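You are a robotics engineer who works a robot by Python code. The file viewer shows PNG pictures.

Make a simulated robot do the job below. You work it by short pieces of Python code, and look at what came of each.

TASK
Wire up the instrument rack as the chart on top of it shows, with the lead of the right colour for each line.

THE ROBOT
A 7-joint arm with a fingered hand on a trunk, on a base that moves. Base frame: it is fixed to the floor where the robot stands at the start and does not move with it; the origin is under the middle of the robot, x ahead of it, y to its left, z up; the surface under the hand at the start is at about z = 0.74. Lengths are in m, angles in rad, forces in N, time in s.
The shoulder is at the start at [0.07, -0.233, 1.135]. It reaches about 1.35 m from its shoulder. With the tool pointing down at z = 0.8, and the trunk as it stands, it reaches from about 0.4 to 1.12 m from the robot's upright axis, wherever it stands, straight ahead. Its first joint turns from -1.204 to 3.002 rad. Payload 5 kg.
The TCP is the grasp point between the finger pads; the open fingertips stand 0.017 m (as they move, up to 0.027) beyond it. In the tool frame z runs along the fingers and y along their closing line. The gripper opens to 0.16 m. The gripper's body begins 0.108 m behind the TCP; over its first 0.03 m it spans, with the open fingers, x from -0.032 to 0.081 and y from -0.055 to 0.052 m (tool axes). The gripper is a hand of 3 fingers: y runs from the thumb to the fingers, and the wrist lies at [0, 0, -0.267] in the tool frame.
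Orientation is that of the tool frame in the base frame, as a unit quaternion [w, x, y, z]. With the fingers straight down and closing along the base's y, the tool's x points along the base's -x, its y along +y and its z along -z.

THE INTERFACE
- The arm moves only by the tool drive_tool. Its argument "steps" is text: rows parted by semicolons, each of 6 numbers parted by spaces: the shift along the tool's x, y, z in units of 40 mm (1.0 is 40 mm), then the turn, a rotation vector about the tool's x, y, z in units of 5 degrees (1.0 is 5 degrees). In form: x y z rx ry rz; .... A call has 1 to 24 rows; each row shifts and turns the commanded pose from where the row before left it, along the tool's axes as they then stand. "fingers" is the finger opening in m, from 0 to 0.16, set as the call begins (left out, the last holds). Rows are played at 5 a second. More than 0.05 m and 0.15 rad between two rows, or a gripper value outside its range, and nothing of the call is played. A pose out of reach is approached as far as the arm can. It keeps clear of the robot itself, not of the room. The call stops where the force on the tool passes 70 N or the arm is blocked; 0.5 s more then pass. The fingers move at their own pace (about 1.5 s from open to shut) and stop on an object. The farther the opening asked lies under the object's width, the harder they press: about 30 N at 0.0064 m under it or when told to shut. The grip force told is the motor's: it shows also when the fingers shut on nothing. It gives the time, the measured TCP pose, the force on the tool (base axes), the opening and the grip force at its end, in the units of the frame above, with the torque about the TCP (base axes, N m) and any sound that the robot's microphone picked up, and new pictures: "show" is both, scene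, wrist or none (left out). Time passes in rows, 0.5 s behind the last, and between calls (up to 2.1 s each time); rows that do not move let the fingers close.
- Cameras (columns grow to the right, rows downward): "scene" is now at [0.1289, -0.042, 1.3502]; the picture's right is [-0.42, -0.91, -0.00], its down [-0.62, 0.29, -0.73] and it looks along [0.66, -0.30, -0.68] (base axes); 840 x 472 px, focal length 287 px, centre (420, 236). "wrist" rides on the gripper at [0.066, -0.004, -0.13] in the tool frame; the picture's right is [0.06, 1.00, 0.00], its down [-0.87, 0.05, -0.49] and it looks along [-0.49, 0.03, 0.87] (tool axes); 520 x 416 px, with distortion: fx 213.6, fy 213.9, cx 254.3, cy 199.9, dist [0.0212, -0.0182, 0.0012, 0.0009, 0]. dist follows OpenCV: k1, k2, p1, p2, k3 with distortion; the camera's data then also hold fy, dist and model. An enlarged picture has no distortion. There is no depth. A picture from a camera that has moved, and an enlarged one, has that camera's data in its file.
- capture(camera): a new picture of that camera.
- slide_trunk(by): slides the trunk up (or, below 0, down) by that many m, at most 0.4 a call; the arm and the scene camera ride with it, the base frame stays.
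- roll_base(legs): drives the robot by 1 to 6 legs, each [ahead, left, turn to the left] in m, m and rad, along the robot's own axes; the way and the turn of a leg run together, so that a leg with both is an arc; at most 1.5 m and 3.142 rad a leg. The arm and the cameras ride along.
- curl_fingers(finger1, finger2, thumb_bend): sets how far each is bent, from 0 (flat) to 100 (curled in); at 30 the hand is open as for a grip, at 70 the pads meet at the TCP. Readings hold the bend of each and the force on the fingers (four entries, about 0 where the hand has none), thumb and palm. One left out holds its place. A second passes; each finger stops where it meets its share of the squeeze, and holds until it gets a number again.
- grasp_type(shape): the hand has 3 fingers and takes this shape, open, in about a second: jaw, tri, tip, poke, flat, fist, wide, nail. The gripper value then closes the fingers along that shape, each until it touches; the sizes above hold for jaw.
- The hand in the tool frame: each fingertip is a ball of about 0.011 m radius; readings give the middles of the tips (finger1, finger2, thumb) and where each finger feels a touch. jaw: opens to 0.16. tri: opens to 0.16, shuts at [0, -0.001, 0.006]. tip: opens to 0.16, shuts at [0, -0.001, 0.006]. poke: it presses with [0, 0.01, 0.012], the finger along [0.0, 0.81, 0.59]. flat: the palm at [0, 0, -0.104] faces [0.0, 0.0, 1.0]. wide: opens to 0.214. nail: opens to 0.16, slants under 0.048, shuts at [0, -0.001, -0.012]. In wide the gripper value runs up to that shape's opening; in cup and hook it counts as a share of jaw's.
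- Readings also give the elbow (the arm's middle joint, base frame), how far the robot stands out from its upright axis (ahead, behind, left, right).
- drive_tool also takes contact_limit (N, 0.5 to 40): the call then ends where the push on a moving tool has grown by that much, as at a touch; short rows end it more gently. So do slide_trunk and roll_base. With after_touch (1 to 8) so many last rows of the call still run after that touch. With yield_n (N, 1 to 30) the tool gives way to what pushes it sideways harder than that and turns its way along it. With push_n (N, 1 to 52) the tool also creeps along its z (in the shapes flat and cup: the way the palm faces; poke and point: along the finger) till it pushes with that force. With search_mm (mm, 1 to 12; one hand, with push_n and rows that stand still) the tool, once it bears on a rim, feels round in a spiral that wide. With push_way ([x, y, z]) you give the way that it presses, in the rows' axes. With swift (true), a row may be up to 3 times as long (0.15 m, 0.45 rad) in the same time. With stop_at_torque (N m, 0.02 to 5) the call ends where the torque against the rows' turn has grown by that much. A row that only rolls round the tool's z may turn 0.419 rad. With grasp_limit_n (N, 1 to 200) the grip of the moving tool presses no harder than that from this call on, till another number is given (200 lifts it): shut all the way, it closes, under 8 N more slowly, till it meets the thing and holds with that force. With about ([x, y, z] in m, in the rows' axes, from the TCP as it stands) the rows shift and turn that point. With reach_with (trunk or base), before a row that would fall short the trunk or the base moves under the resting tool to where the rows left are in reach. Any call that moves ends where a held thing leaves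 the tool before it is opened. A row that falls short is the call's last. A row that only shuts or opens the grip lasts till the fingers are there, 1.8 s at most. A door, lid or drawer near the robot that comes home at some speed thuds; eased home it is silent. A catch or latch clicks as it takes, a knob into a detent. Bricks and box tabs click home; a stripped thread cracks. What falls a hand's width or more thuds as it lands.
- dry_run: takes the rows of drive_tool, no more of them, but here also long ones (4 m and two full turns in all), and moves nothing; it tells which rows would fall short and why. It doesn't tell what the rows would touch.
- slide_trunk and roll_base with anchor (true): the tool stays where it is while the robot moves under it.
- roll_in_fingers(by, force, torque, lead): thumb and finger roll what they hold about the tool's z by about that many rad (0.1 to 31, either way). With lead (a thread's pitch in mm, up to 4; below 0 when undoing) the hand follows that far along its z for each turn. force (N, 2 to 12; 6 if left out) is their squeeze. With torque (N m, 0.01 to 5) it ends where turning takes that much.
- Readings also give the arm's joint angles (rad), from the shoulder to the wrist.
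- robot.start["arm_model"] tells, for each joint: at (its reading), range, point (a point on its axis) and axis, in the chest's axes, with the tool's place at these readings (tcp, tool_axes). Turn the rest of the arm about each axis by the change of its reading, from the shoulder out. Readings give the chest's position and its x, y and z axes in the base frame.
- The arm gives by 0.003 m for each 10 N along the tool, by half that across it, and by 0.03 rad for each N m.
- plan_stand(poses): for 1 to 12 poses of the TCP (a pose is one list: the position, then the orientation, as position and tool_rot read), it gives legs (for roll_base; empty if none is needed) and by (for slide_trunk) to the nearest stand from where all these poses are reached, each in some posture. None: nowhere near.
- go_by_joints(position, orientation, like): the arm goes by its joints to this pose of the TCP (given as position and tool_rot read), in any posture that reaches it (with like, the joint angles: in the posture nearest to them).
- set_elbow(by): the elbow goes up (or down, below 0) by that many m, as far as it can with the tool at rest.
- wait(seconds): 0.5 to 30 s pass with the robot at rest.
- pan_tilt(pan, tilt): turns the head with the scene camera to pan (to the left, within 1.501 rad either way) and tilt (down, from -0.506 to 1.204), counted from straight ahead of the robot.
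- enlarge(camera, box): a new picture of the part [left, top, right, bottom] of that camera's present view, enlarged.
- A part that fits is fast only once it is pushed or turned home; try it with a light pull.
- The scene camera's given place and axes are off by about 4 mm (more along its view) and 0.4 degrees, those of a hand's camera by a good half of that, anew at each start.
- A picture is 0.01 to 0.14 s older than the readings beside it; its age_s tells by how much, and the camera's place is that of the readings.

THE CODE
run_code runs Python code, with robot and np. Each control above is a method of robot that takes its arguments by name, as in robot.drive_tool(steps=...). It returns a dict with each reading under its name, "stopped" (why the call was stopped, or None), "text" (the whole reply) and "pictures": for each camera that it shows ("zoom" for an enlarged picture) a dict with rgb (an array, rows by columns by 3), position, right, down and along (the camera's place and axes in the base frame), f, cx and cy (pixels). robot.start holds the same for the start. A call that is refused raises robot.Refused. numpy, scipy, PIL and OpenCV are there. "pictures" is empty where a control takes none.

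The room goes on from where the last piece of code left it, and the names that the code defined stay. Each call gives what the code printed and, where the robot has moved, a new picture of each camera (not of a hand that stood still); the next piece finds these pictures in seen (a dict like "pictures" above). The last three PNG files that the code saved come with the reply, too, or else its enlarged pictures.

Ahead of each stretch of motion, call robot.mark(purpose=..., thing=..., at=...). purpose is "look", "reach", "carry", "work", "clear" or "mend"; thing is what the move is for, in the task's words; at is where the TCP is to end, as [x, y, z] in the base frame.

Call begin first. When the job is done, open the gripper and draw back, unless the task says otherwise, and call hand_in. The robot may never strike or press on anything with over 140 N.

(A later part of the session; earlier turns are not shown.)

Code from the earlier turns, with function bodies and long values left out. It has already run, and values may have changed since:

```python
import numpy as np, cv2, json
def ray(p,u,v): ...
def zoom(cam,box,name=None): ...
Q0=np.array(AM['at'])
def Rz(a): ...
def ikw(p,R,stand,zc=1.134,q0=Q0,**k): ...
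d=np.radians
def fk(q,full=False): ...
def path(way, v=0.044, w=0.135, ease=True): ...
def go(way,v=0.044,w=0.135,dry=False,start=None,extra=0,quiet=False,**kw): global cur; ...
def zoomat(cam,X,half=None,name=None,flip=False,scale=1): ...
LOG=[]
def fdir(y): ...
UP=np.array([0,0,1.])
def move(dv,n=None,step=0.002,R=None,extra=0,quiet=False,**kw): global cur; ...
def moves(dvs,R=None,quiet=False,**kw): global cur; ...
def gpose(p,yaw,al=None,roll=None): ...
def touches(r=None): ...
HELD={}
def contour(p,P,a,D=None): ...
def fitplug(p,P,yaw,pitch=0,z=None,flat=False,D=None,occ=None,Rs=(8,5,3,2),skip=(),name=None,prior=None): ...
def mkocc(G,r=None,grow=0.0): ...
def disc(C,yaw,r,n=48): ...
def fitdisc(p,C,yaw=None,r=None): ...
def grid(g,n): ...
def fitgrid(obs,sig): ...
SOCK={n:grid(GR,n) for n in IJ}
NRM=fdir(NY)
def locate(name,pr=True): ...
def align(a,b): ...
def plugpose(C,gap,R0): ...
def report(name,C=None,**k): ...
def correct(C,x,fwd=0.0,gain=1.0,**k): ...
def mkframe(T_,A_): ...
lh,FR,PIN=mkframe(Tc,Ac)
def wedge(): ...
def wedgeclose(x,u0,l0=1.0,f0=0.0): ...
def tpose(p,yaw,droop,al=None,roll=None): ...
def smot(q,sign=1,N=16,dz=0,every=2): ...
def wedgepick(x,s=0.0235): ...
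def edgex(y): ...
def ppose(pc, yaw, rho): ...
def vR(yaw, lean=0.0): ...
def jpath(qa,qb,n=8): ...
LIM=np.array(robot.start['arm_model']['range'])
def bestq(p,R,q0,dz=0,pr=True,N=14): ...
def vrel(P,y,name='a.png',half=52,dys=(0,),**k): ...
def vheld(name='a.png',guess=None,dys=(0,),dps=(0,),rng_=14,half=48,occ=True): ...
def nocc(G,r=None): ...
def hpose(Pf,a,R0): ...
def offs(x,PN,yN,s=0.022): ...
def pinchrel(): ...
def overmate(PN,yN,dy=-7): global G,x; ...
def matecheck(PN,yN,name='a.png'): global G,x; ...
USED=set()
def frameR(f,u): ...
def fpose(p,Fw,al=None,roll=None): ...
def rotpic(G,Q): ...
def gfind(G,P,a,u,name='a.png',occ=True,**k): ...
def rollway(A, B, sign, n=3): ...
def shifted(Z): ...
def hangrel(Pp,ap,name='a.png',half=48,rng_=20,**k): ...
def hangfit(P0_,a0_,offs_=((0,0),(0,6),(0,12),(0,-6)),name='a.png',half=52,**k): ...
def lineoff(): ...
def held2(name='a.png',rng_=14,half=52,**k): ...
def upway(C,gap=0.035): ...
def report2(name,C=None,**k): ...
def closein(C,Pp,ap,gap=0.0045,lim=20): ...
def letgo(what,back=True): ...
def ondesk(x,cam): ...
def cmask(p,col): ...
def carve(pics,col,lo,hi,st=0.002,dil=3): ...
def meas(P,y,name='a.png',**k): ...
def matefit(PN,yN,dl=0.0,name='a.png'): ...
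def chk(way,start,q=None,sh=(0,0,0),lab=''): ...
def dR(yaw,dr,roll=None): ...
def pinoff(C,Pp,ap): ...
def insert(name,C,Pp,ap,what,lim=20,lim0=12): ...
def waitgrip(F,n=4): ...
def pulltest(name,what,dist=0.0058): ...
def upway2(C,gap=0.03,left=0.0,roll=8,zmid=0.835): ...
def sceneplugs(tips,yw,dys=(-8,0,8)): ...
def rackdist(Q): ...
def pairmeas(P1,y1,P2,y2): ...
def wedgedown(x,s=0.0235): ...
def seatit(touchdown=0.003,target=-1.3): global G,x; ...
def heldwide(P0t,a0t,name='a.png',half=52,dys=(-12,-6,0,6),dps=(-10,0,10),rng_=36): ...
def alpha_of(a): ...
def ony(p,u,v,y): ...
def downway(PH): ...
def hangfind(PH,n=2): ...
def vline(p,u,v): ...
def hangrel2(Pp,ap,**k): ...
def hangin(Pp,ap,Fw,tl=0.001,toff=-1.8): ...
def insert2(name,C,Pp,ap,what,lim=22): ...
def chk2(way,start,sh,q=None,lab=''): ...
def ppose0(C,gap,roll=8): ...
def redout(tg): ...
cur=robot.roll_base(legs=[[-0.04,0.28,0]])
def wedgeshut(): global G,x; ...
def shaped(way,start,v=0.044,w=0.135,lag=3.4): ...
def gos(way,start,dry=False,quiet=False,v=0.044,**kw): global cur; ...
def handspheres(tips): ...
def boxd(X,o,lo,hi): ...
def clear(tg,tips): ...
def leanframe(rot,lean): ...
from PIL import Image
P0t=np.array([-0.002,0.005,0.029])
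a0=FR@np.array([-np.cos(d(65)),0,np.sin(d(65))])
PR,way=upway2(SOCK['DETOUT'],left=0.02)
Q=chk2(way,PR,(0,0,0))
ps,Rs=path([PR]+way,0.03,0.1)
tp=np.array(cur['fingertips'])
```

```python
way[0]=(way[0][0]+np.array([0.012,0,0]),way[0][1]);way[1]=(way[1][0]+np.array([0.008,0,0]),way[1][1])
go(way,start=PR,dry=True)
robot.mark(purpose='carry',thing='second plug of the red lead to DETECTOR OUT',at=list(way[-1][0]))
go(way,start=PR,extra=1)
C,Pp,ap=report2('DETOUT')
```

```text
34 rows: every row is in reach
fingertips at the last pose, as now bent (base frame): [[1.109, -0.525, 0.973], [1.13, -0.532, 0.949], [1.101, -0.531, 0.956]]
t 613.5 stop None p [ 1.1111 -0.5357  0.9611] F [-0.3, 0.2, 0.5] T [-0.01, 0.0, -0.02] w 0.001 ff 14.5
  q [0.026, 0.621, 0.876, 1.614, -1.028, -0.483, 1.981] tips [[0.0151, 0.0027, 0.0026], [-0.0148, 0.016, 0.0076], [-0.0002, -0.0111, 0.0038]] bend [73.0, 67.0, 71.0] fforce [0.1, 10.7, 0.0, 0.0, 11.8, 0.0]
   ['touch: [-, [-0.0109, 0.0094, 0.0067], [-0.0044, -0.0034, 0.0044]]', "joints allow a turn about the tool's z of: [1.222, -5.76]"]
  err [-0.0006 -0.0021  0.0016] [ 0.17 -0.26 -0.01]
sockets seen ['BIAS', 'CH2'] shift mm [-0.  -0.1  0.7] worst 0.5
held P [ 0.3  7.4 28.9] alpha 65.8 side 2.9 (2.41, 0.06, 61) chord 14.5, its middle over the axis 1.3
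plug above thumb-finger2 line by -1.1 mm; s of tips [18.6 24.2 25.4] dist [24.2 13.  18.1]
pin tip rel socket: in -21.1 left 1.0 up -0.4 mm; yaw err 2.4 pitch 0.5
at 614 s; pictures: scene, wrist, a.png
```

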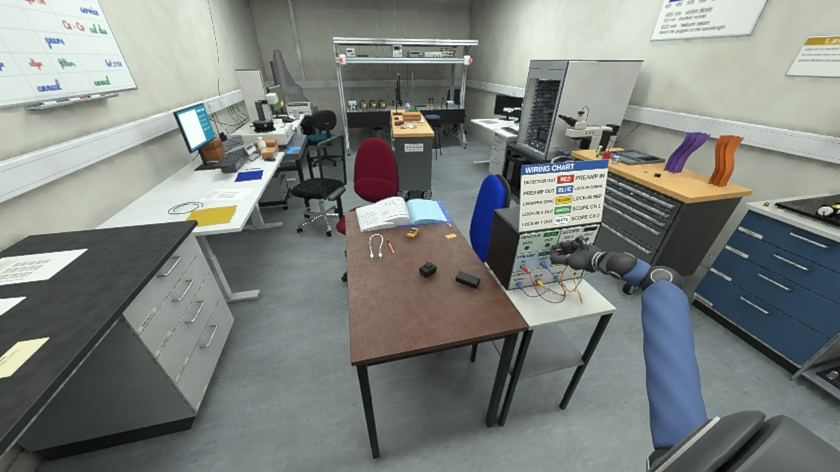

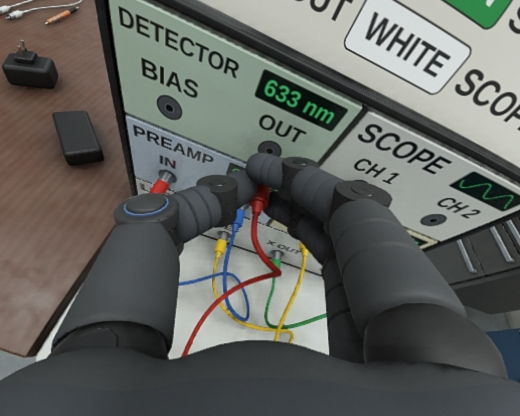

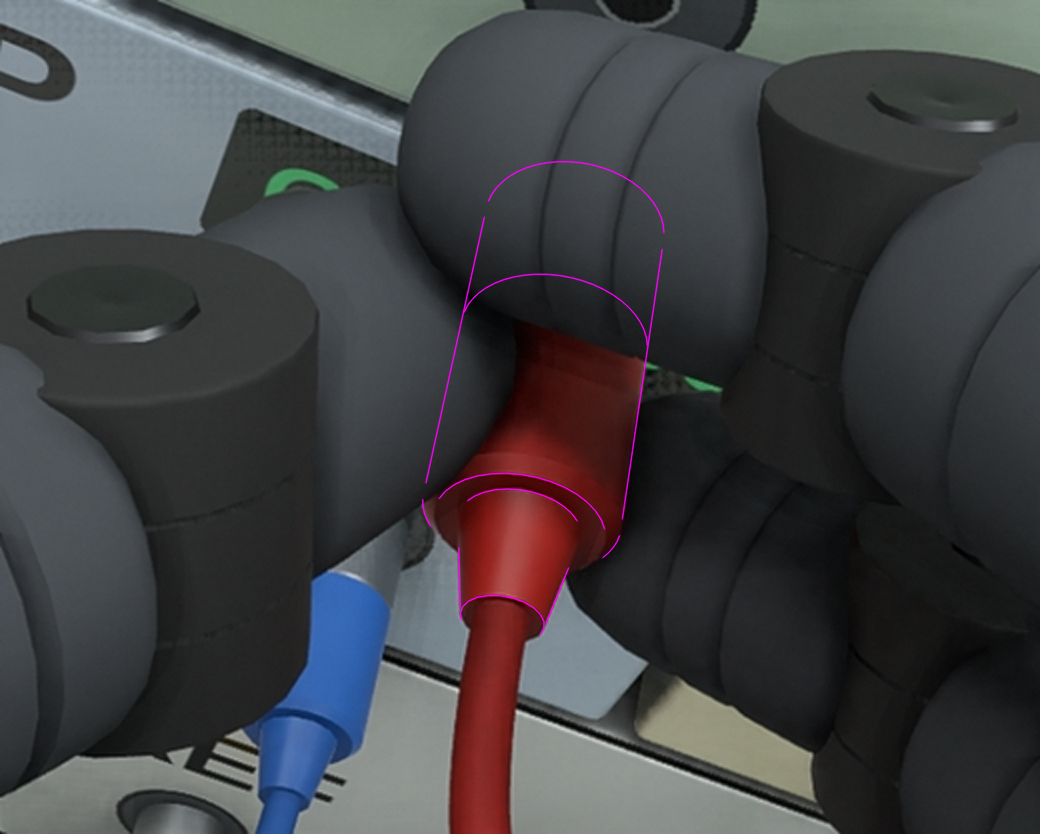

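```python
what='second plug of the red lead'
C,Pp,ap=insert2('DETOUT',C,Pp,ap,what+' in DETECTOR OUT')
```

```text
sockets seen ['BIAS', 'CH2'] shift mm [-0.3 -0.6  0.2] worst 0.4
held P [ 0.7  7.6 28.5] alpha 65.6 side 3.8 (2.33, 0.05, 62) chord 15.6, its middle over the axis 2.0
plug above thumb-finger2 line by -0.7 mm; s of tips [18.4 24.3 25. ] dist [24.2 12.7 18.3]
pin tip rel socket: in -4.7 left 1.3 up 0.2 mm; yaw err 0.9 pitch 0.6
grip 22.0
sockets seen ['BIAS', 'CH2'] shift mm [1.4 0.4 0.6] worst 0.9
held P [ 0.8  7.6 29. ] alpha 64.9 side 4.1 (2.32, 0.2, 63) chord 15.2, its middle over the axis 2.0
plug above thumb-finger2 line by -1.0 mm; s of tips [18.6 24.7 25.3] dist [24.5 12.5 18.6]
pin tip rel socket: in -2.1 left -0.2 up 0.6 mm; yaw err 1.1 pitch 1.3
t 619.4 stop stopped in row 15: the force on the tool changed by as much as was asked; the commanded pose now lies on the row's line, as far along as the tool got p [ 1.1137 -0.5035  0.9599] F [-1.0, -5.2, -0.3] T [-0.06, 0.02, -0.03] w 0.0 ff 22.6
  q [0.079, 0.628, 0.819, 1.58, -0.969, -0.543, 1.972] tips [[0.0151, 0.0012, 0.0025], [-0.0148, 0.016, 0.0076], [0.0001, -0.0095, 0.004]] bend [74.0, 67.0, 71.0] fforce [0.1, 17.4, 0.0, 0.0, 21.5, 0.0]
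   ['touch: [-, [-0.0106, 0.0095, 0.0068], [-0.0031, -0.0027, 0.0053]]', "joints allow a turn about the tool's z of: [5.76, -5.76]", 'heard: snap', "stopped in row 15: the force on the tool changed by as much as was asked; the commanded pose now lies on the row's line, as far along as the tool got"]
sockets seen ['BIAS', 'CH2'] shift mm [-0.5 -0.5  1.9] worst 1.3
held P [ 0.7  7.4 27.8] alpha 65.4 side 4.6 (2.34, 0.11, 60) chord 14.4, its middle over the axis 1.4
plug above thumb-finger2 line by -0.9 mm; s of tips [17.5 23.8 23.6] dist [24.1 12.6 17.2]
pin tip rel socket: in 9.1 left 0.1 up -0.5 mm; yaw err 1.4 pitch 0.4
at 619 s; pictures: scene, wrist, a.png
```

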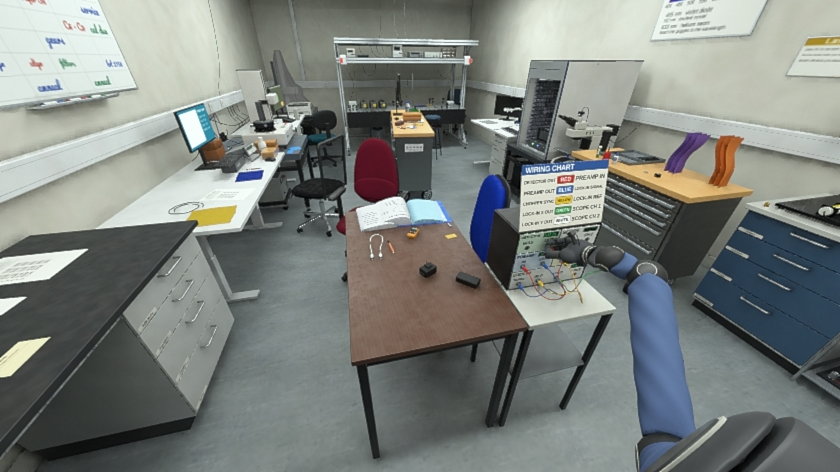

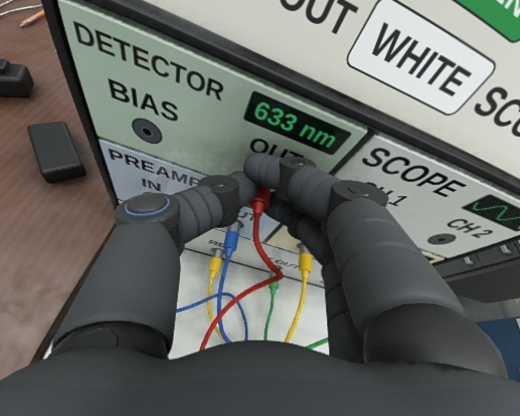

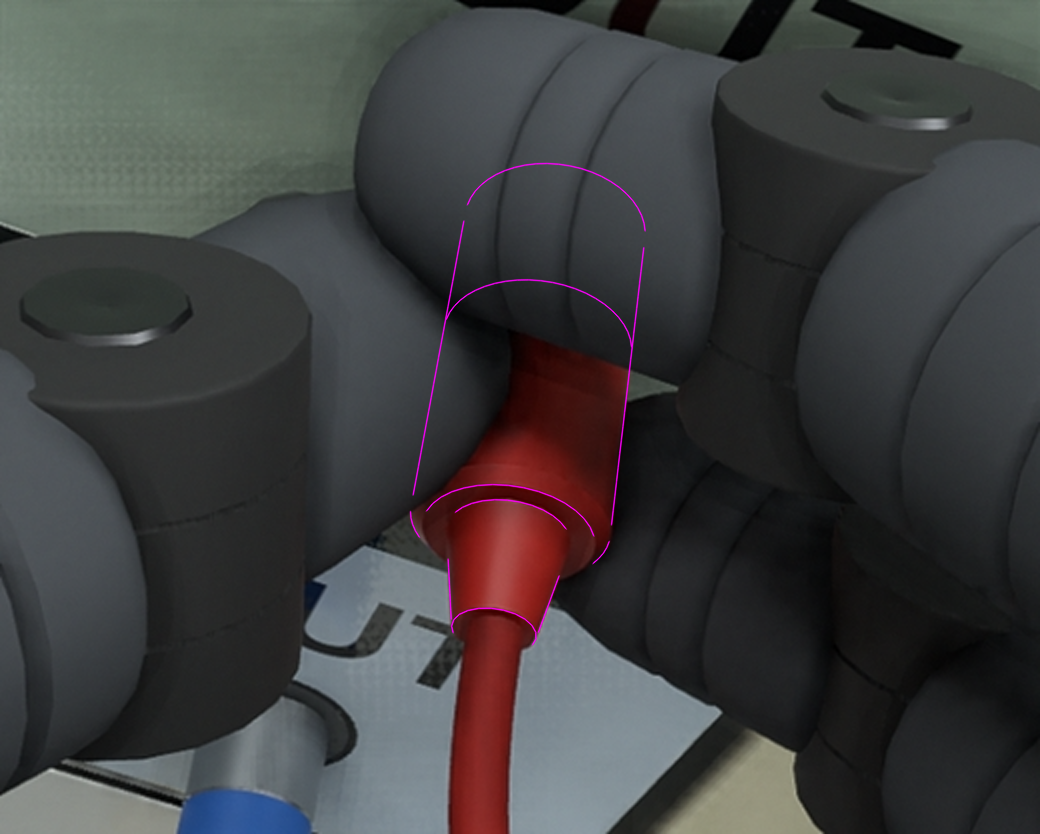

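```python
C,Pp,ap=pulltest('DETOUT',what+' in DETECTOR OUT',0.0072)
```

```text
t 620.6 stop None p [ 1.1121 -0.507   0.961 ] F [-0.6, 9.1, -1.5] T [0.07, -0.01, 0.04] w 0.0 ff 21.8
  q [0.07, 0.621, 0.831, 1.59, -0.969, -0.532, 1.969] tips [[0.0151, 0.0012, 0.0025], [-0.0148, 0.016, 0.0076], [-0.0003, -0.0097, 0.0038]] bend [74.0, 67.0, 71.0] fforce [0.0, 15.3, 0.1, 0.0, 18.1, 0.0]
   ['mean force: [1.2, 8.87, -1.38]', 'touch: [-, [-0.0107, 0.0098, 0.0065], [-0.002, -0.002, 0.0057]]', "joints allow a turn about the tool's z of: [4.712, -5.76]"]
sockets seen ['BIAS', 'CH2'] shift mm [1.  0.3 2. ] worst 1.3
held P [ 0.2  7.1 29.2] alpha 67.7 side 4.2 (2.23, 0.15, 56) chord 14.7, its middle over the axis 2.0
plug above thumb-finger2 line by -0.8 mm; s of tips [19.5 24.8 25.2] dist [24.3 12.6 17.2]
pin tip rel socket: in 6.9 left 0.0 up -0.4 mm; yaw err 1.7 pitch -1.3
at 621 s; pictures: scene, wrist, a.png
```

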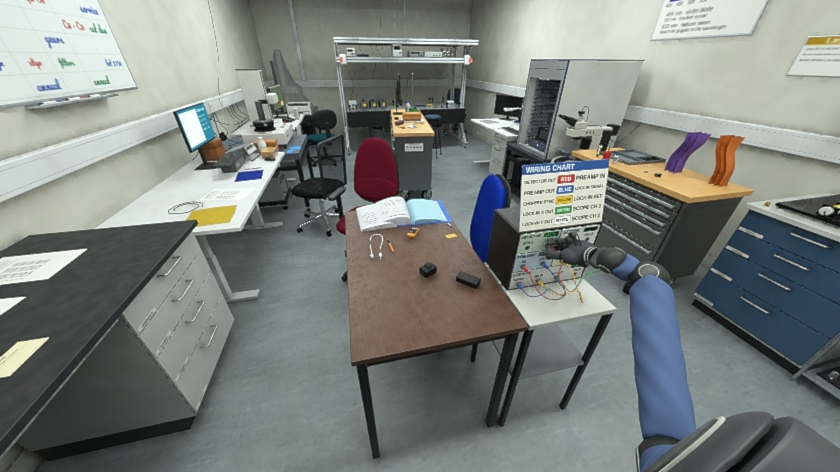

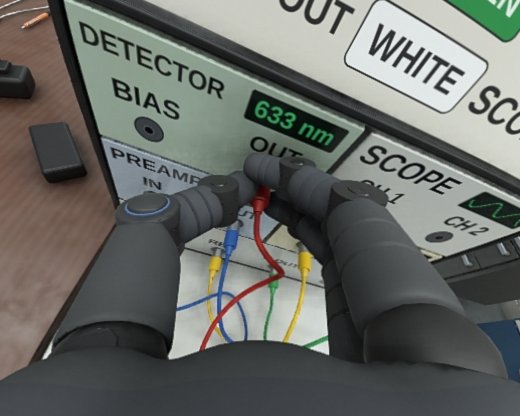

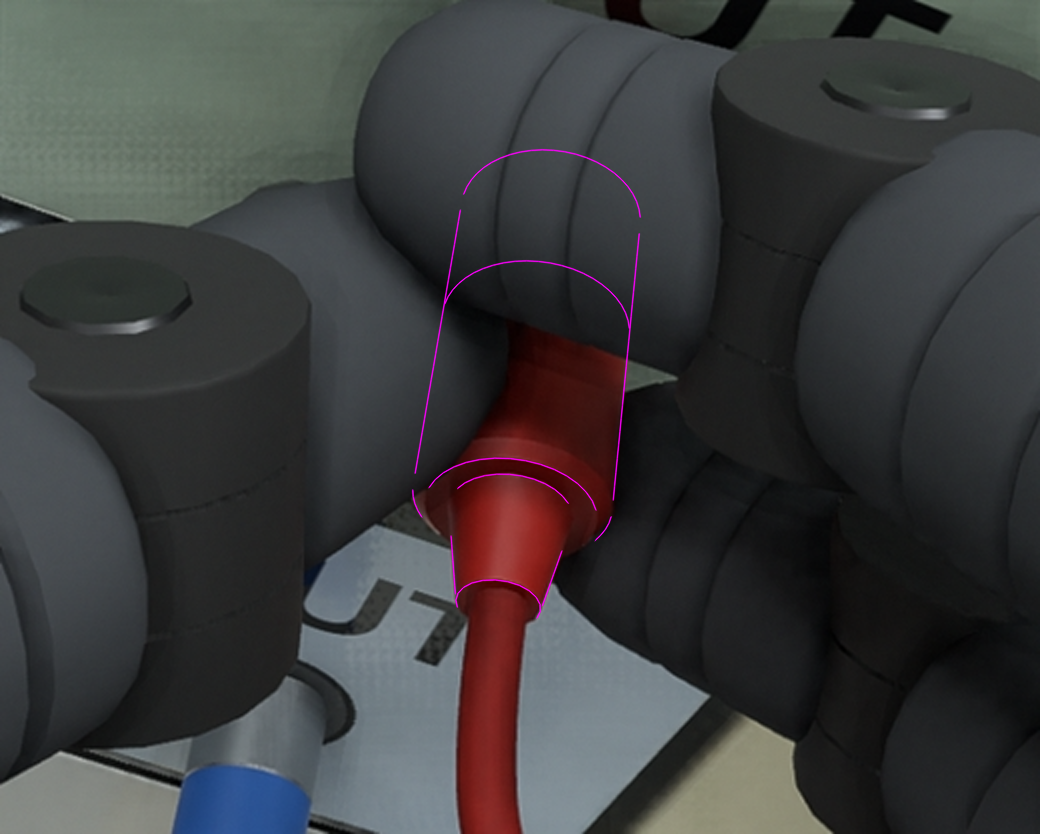

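```python
move(NRM*0.0045,n=2,extra=1)
C,Pp,ap=report2('DETOUT')
print(cur['stands out'],cur['robot x, y, heading'],cur['chest position'],cur['trunk travel left (down, up)'],LIM)
```

```text
t 621.3 stop None p [ 1.1142 -0.5064  0.9623] F [-1.0, 1.9, -1.1] T [-0.01, 0.02, 0.01] w 0.0 ff 21.9
  q [0.073, 0.625, 0.827, 1.585, -0.97, -0.534, 1.969] tips [[0.0151, 0.0012, 0.0025], [-0.0148, 0.016, 0.0076], [-0.0003, -0.0097, 0.0038]] bend [74.0, 67.0, 71.0] fforce [0.0, 15.4, 0.0, 0.1, 19.8, 0.0]
   ['touch: [-, [-0.011, 0.01, 0.0071], [-0.0024, -0.0018, 0.0046]]', "joints allow a turn about the tool's z of: [4.712, -5.76]"]
sockets seen ['BIAS', 'CH2'] shift mm [1.4 0.1 1.1] worst 0.9
held P [-0.2  6.4 28.9] alpha 68.8 side 5.2 (2.28, 0.05, 58) chord 14.8, its middle over the axis 2.1
plug above thumb-finger2 line by -0.9 mm; s of tips [19.  24.5 24.4] dist [24.4 12.7 17.1]
pin tip rel socket: in 6.8 left 0.1 up -0.6 mm; yaw err 2.7 pitch -2.2
[0.763, 0.28, 0.28, 0.965] [0.3331, -1.3705, 1.725] [0.3426, -1.3681, 1.3366] [-0.728, 0.212] [[-1.1519  2.9671]
 [-0.4014  2.5656]
 [-2.5656  2.5656]
 [ 0.0349  2.5133]
 [-1.4661  1.4661]
 [-2.0071  2.0071]
 [-3.002   3.002 ]]
at 621 s; pictures: scene, wrist, a.png
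```

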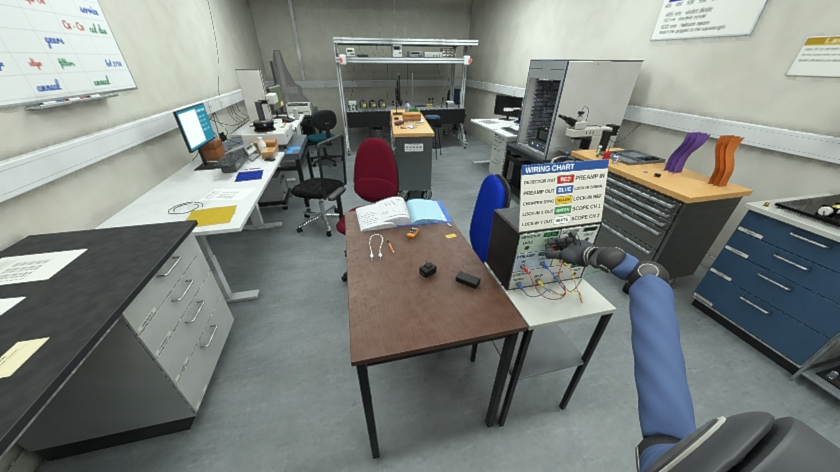

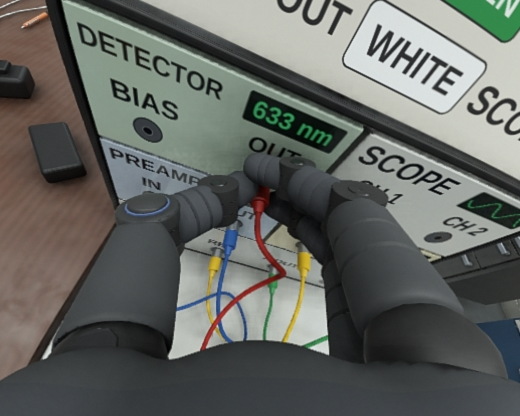

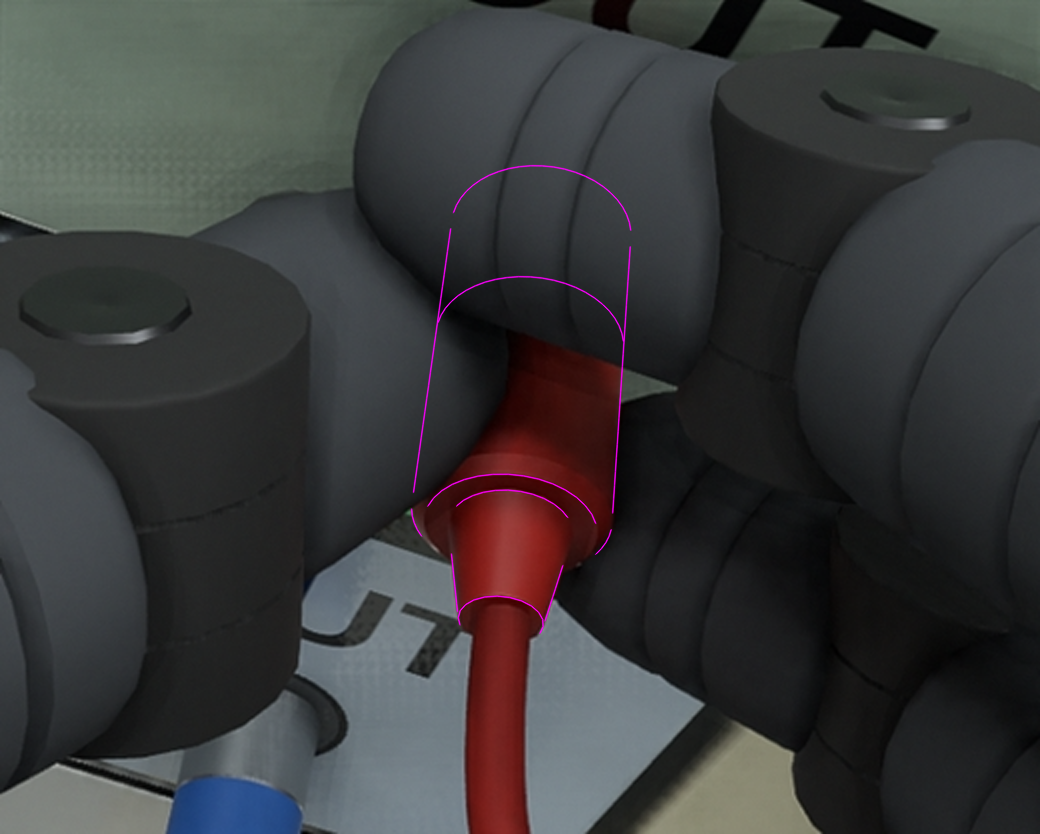

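```python
robot.mark(purpose='work',thing='press second plug of the red lead home in DETECTOR OUT',at=list(np.array(cur['position'])+NRM*0.002))
moves([NRM*0.0013]*5,contact_limit=11)
C,Pp,ap=report2('DETOUT')
for l in LOG[-12:]:print(l[0].round(4),l[2].round(4))
```

```text
t 622.9 stop stopped in row 5: the force on the tool changed by as much as was asked; the commanded pose now lies on the row's line, as far along as the tool got p [ 1.1136 -0.5048  0.9608] F [-1.4, -2.6, 0.0] T [-0.03, 0.02, -0.02] w 0.0 ff 21.7
  q [0.075, 0.625, 0.824, 1.581, -0.967, -0.538, 1.967] tips [[0.0151, 0.0012, 0.0025], [-0.0148, 0.016, 0.0076], [0.0004, -0.0094, 0.0045]] bend [74.0, 67.0, 71.0] fforce [0.0, 17.4, 0.0, 0.0, 21.9, 0.0]
   ['touch: [-, [-0.0106, 0.0102, 0.0075], [-0.0024, -0.0021, 0.005]]', "joints allow a turn about the tool's z of: [5.76, -5.76]", "stopped in row 5: the force on the tool changed by as much as was asked; the commanded pose now lies on the row's line, as far along as the tool got"]
sockets seen ['BIAS', 'CH2'] shift mm [ 0.9  0.  -0.3] worst 0.6
held P [ 0.3  6.7 28.3] alpha 67.0 side 5.8 (2.34, 0.13, 64) chord 15.0, its middle over the axis 2.0
plug above thumb-finger2 line by -1.1 mm; s of tips [17.9 24.3 22.9] dist [24.3 12.5 17.3]
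pin tip rel socket: in 8.1 left -0.1 up -0.6 mm; yaw err 3.0 pitch -0.4
[ 1.0227 -0.6558  0.516 ] [ 1.0218 -0.6551  0.515 ]
[ 1.0227 -0.6558  0.516 ] [ 1.0218 -0.6551  0.515 ]
[ 1.0227 -0.6558  0.516 ] [ 1.0218 -0.6551  0.515 ]
[ 1.0227 -0.6558  0.516 ] [ 1.0218 -0.6551  0.515 ]
[ 1.1111 -0.5357  0.9611] [ 1.1105 -0.5352  0.9606]
[ 1.1111 -0.5357  0.9611] [ 1.1105 -0.5352  0.9606]
[ 1.1117 -0.5183  0.9603] [ 1.1096 -0.5187  0.9602]
[ 1.1124 -0.5155  0.9611] [ 1.113  -0.5157  0.961 ]
[ 1.1137 -0.5035  0.9599] [ 1.1118 -0.5042  0.9614]
[ 1.1121 -0.507   0.961 ] [ 1.1134 -0.5067  0.9625]
[ 1.1142 -0.5064  0.9623] [ 1.1143 -0.5065  0.9621]
[ 1.1136 -0.5048  0.9608] [ 1.1142 -0.5051  0.9597]
at 623 s; pictures: scene, wrist, a.png
```

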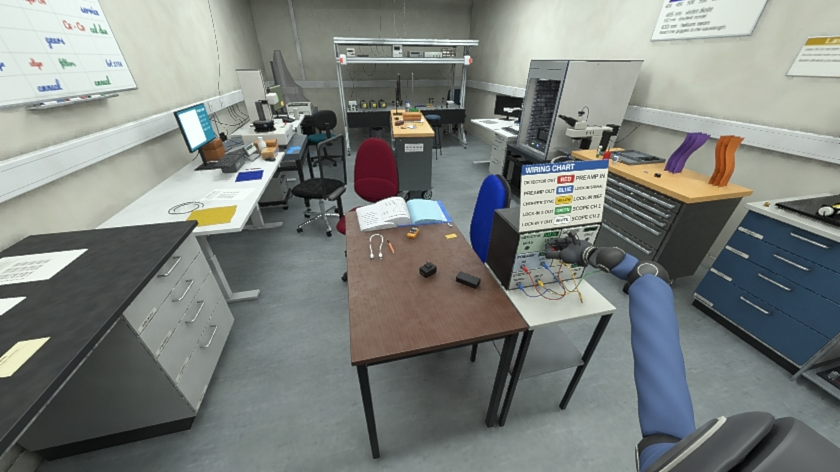

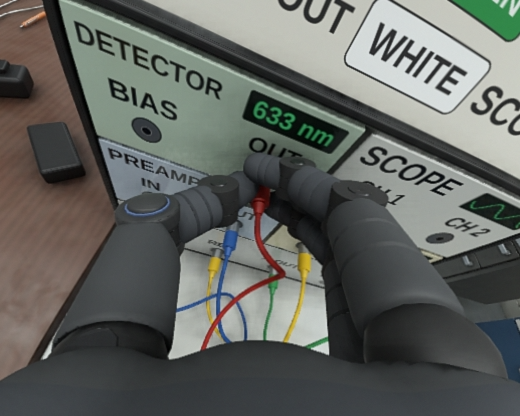

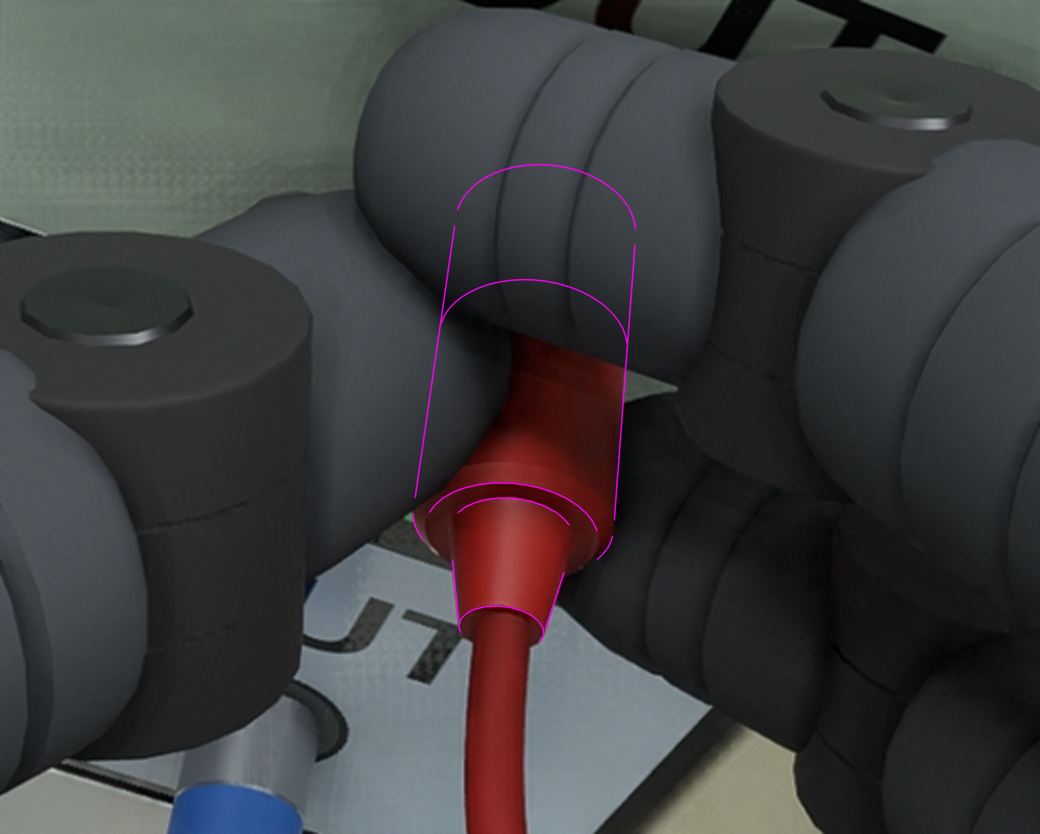

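```python
USED.add('DETOUT') if isinstance(USED,set) else USED.append('DETOUT')
S=robot.capture(camera='scene')['pictures']['scene']
def onz(p,u,v,z):
    o,dd=ray(p,u,v);return o+dd*(z-o[2])/dd[2]
for n,(u,v,z) in dict(bench_far_floor=(467,637,0.08),bench_floor2=(388,855,0),bench_top_far=(397,441,0.9),bench_top_near=(0,900,0.9),whitefoot=(519,590,0.0),whitecorner=(485,457,0.74),whitefoot2=(562,448,0),blackchair1=(658,470,0),blackchair2=(600,462,0),blackchairseat=(690,380,0.48),redseat=(673,455,0.48),redwheel=(688,560,0),deskFL=(703,727,0.739),deskBL=(691,428,0.739),deskleg=(752,915,0)).items():
    print(n,onz(S,u/2,v/2,z).round(3))
z=zoom('scene',[270,130,480,300]);Image.fromarray(z['rgb']).save('a.png')
Zs=zoomat('scene',[0.49,0.0,0.745],half=35,name='b.png')
print(robot.start['stands out'],robot.start['joint angles'],Q0)
```

```text
bench_far_floor [-0.454  0.441  0.08 ]
bench_floor2 [-0.519 -0.207  0.   ]
bench_top_far [-0.318  0.273  0.9  ]
bench_top_near [-0.377 -0.726  0.9  ]
whitefoot [-0.359  0.739  0.   ]
whitecorner [-0.203  0.443  0.74 ]
whitefoot2 [-0.314  1.915  0.   ]
blackchair1 [0.193 1.509 0.   ]
blackchair2 [-0.102  1.688  0.   ]
blackchairseat [0.424 1.499 0.48 ]
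redseat [0.303 0.768 0.48 ]
redwheel [0.288 0.725 0.   ]
deskFL [ 0.314 -0.621  0.739]
deskBL [0.381 0.452 0.739]
deskleg [ 0.333 -0.603  0.   ]
[0.579, 0.28, 0.28, 0.731] [0.058, 2.361, 0.195, 2.002, -1.396, 0.806, 0.564] [ 0.0581  2.3607  0.1951  2.0021 -1.3963  0.8069  0.5634]
at 623 s; pictures: a.png, b.png
```

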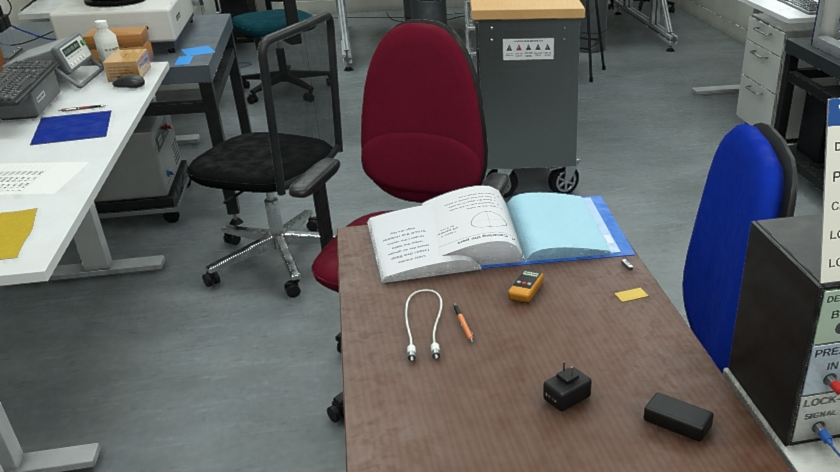

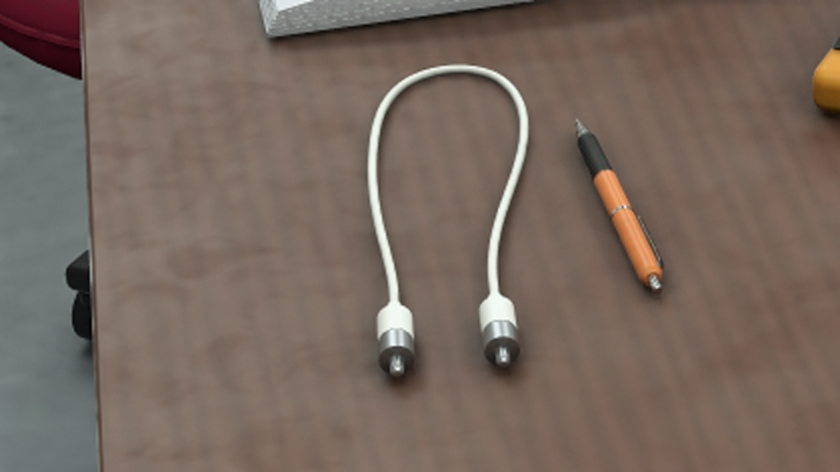

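```python
(P1,y1),(P2,y2_)=sceneplugs([(0.507,-0.098),(0.4645,-0.090)],-97)
Zs=zoomat('scene',[0.49,0.0,0.745],half=35)
PEN=[onz(Zs,577,119,0.742),onz(Zs,656,286,0.744)];print(PEN,'book',onz(Zs,270,38,0.739),'loop',onz(Zs,460,68,0.741))
gp=gpose(P1-0.0243*fdir(y1)+UP*0.004,y1);print(gp[0],gp[0]+gp[1]@[0,0,-0.267])
rng=np.random.default_rng(0)
def allsol(p,R,stand,zc,N=10):
    out=[]
    for i in range(N):
        q0=LIM[:,0]+(LIM[:,1]-LIM[:,0])*(0.15+0.7*rng.random(7))
        q,e1,e2=ikw(p,R,stand,zc,q0=q0,it=80,mid=0.03)
        if e1<0.003 and e2<0.01:
            B=Rz(stand[2]);e=B@fk(q,True)[2][3]
            out.append((np.minimum(q-LIM[:,0],LIM[:,1]-q).min(),q,e+[stand[0],stand[1],zc],np.linalg.norm(e[:2])))
    out.sort(key=lambda t:-t[0]);return out
import time;t0=time.time()
for st in [(-0.02,-0.3),(-0.01,-0.1),(0,0.05),(0,0.18)]:
    for h in (0,30,60,90):
        o=allsol(gp[0],gp[1],(st[0],st[1],d(h)),1.34,N=6)
        print(st,h,[(round(m,2),q.round(2).tolist(),e.round(2).tolist(),round(r,2)) for m,q,e,r in o[:1]])
print(time.time()-t0)
```

```text
[ 0.5056 -0.102   0.7539] [ 0.5159 -0.094   0.7462] -96.08547663436833 (3.38, 0.27, 107)
[ 0.4641 -0.0966  0.7546] [ 0.474  -0.0876  0.7462] -97.51323320437515 (3.39, 0.21, 106)
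[array([0.5724, 0.0799, 0.742 ]), array([ 0.5774, -0.062 ,  0.744 ])] book [0.4494 0.1984 0.739 ] loop [0.5298 0.1413 0.741 ]
[ 0.5223 -0.0676  0.7587] [0.5518 0.1798 0.8548]
(-0.02, -0.3) 0 []
(-0.02, -0.3) 30 []
(-0.02, -0.3) 60 []
(-0.02, -0.3) 90 [(np.float64(0.35), [1.31, -0.05, 2.21, 1.77, 0.98, 0.83, 1.11], [0.21, 0.31, 1.18], np.float64(0.65))]
(-0.01, -0.1) 0 []
(-0.01, -0.1) 30 []
(-0.01, -0.1) 60 []
(-0.01, -0.1) 90 [(np.float64(0.33), [1.09, -0.08, 2.16, 2.02, 0.93, 0.48, 0.88], [0.21, 0.46, 1.06], np.float64(0.6))]
(0, 0.05) 0 []
(0, 0.05) 30 []
(0, 0.05) 60 []
(0, 0.05) 90 [(np.float64(0.36), [0.87, -0.05, 2.19, 2.11, 0.93, 0.2, 0.77], [0.23, 0.53, 0.96], np.float64(0.54))]
(0, 0.18) 0 []
(0, 0.18) 30 []
(0, 0.18) 60 [(np.float64(0.03), [0.96, -0.37, 2.07, 2.13, 0.68, 0.23, 0.72], [0.3, 0.58, 1.02], np.float64(0.5))]
(0, 0.18) 90 [(np.float64(0.33), [0.64, 0.0, 2.23, 2.11, 0.97, -0.02, 0.73], [0.26, 0.57, 0.88], np.float64(0.47))]
4.6629252433776855
at 623 s; pictures: a.png, b.png
```

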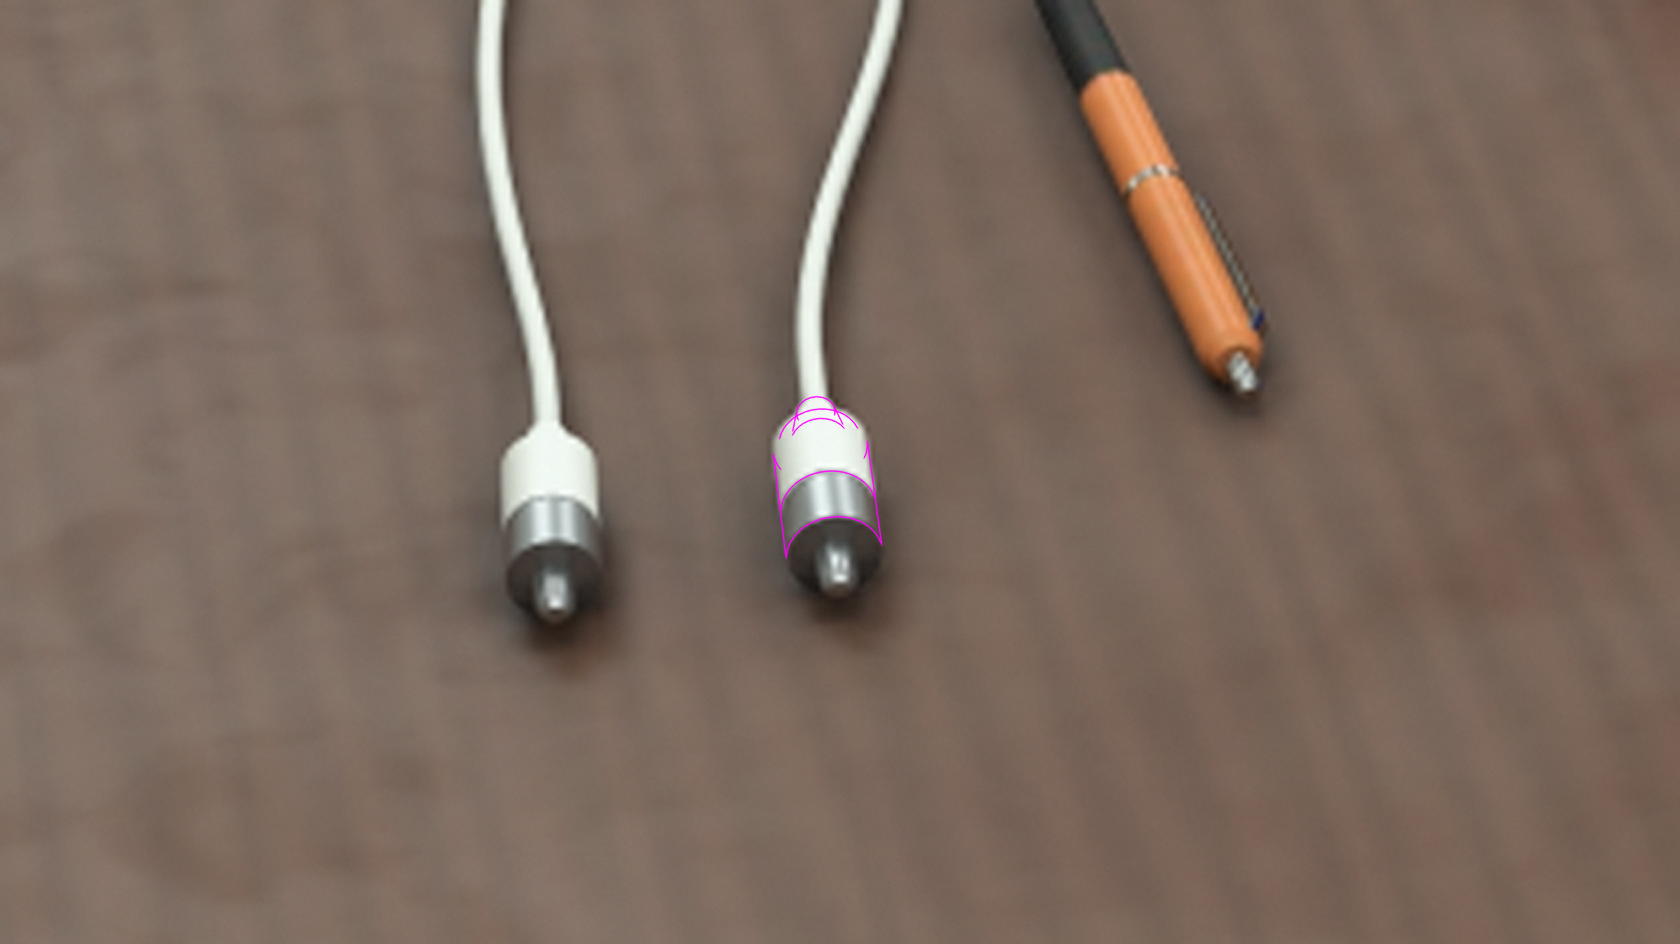

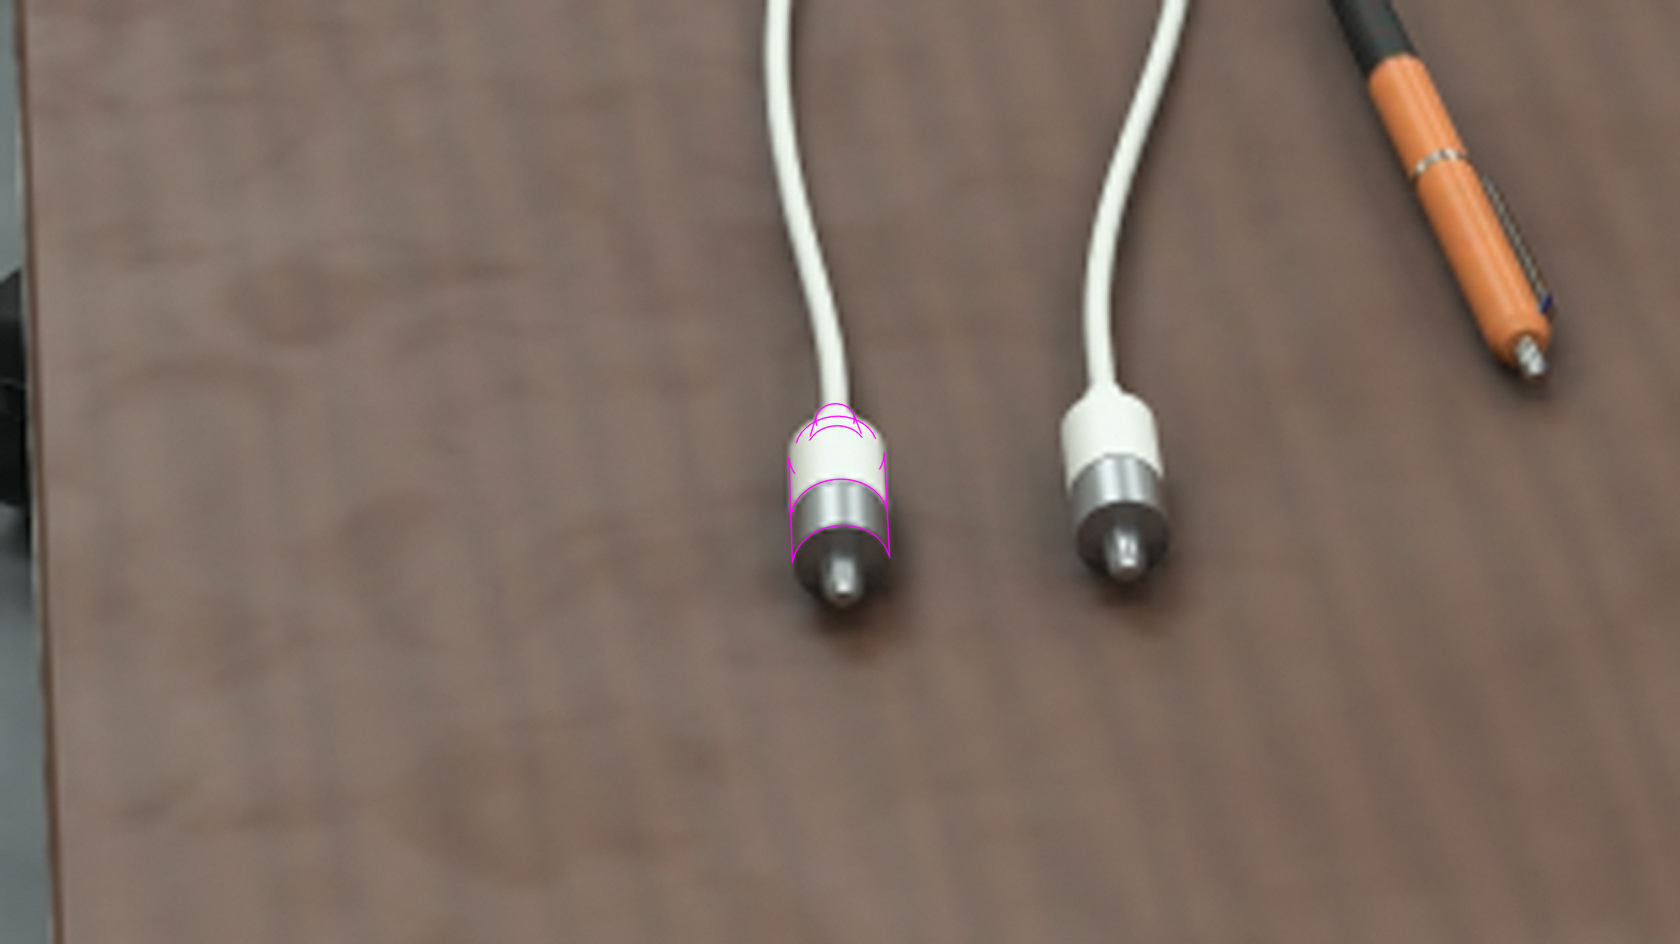

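```python
for st in [(0.0,-0.85),(-0.02,-0.7),(-0.02,-0.55),(-0.02,-0.4),(-0.02,-0.25)]:
    for h in (85,99,115):
        for zc in (1.34,1.5):
            o=allsol(gp[0],gp[1],(st[0],st[1],d(h)),zc,N=8)
            print(st,h,zc,[(round(float(m),2),q.round(2).tolist(),e.round(2).tolist()) for m,q,e,r in o[:1]])
```

```text
(0.0, -0.85) 85 1.34 []
(0.0, -0.85) 85 1.5 []
(0.0, -0.85) 99 1.34 []
(0.0, -0.85) 99 1.5 []
(0.0, -0.85) 115 1.34 []
(0.0, -0.85) 115 1.5 []
(-0.02, -0.7) 85 1.34 []
(-0.02, -0.7) 85 1.5 []
(-0.02, -0.7) 99 1.34 []
(-0.02, -0.7) 99 1.5 []
(-0.02, -0.7) 115 1.34 []
(-0.02, -0.7) 115 1.5 []
(-0.02, -0.55) 85 1.34 []
(-0.02, -0.55) 85 1.5 []
(-0.02, -0.55) 99 1.34 [(0.02, [1.51, 0.35, 2.54, 1.34, 0.87, 1.33, 1.37], [0.32, 0.1, 1.28])]
(-0.02, -0.55) 99 1.5 []
(-0.02, -0.55) 115 1.34 [(0.1, [1.45, 0.6, 2.47, 1.41, 0.89, 1.22, 1.27], [0.28, 0.15, 1.26])]
(-0.02, -0.55) 115 1.5 []
(-0.02, -0.4) 85 1.34 [(0.25, [1.43, -0.05, 2.31, 1.56, 1.01, 1.06, 1.31], [0.26, 0.2, 1.24])]
(-0.02, -0.4) 85 1.5 [(0.09, [1.21, 0.09, 2.47, 1.19, 1.04, 1.11, 1.53], [0.33, 0.15, 1.28])]
(-0.02, -0.4) 99 1.34 [(0.28, [1.37, 0.16, 2.28, 1.64, 1.0, 0.96, 1.2], [0.23, 0.25, 1.21])]
(-0.02, -0.4) 99 1.5 [(0.11, [1.14, 0.27, 2.45, 1.27, 1.09, 0.97, 1.47], [0.29, 0.2, 1.25])]
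(-0.02, -0.4) 115 1.34 [(0.25, [1.27, 0.45, 2.31, 1.68, 0.98, 0.88, 1.09], [0.21, 0.29, 1.18])]
(-0.02, -0.4) 115 1.5 [(0.06, [1.0, 0.5, 2.51, 1.3, 1.14, 0.86, 1.41], [0.26, 0.23, 1.22])]
(-0.02, -0.25) 85 1.34 [(0.26, [1.29, -0.14, 2.19, 1.82, 0.94, 0.78, 1.06], [0.21, 0.33, 1.17])]
(-0.02, -0.25) 85 1.5 [(0.3, [1.08, -0.05, 2.26, 1.47, 1.05, 0.77, 1.33], [0.26, 0.28, 1.22])]
(-0.02, -0.25) 99 1.34 [(0.36, [1.2, 0.09, 2.2, 1.87, 0.97, 0.68, 0.99], [0.2, 0.37, 1.12])]
(-0.02, -0.25) 99 1.5 [(0.25, [1.0, 0.14, 2.31, 1.51, 1.08, 0.66, 1.28], [0.23, 0.31, 1.18])]
(-0.02, -0.25) 115 1.34 [(0.26, [1.08, 0.39, 2.3, 1.88, 0.97, 0.6, 0.91], [0.19, 0.41, 1.08])]
(-0.02, -0.25) 115 1.5 [(0.18, [0.29, 1.27, -1.61, 1.49, -1.28, 0.48, -0.01], [0.61, 0.18, 1.31])]
at 623 s; pictures: none, as the robot has not moved
```

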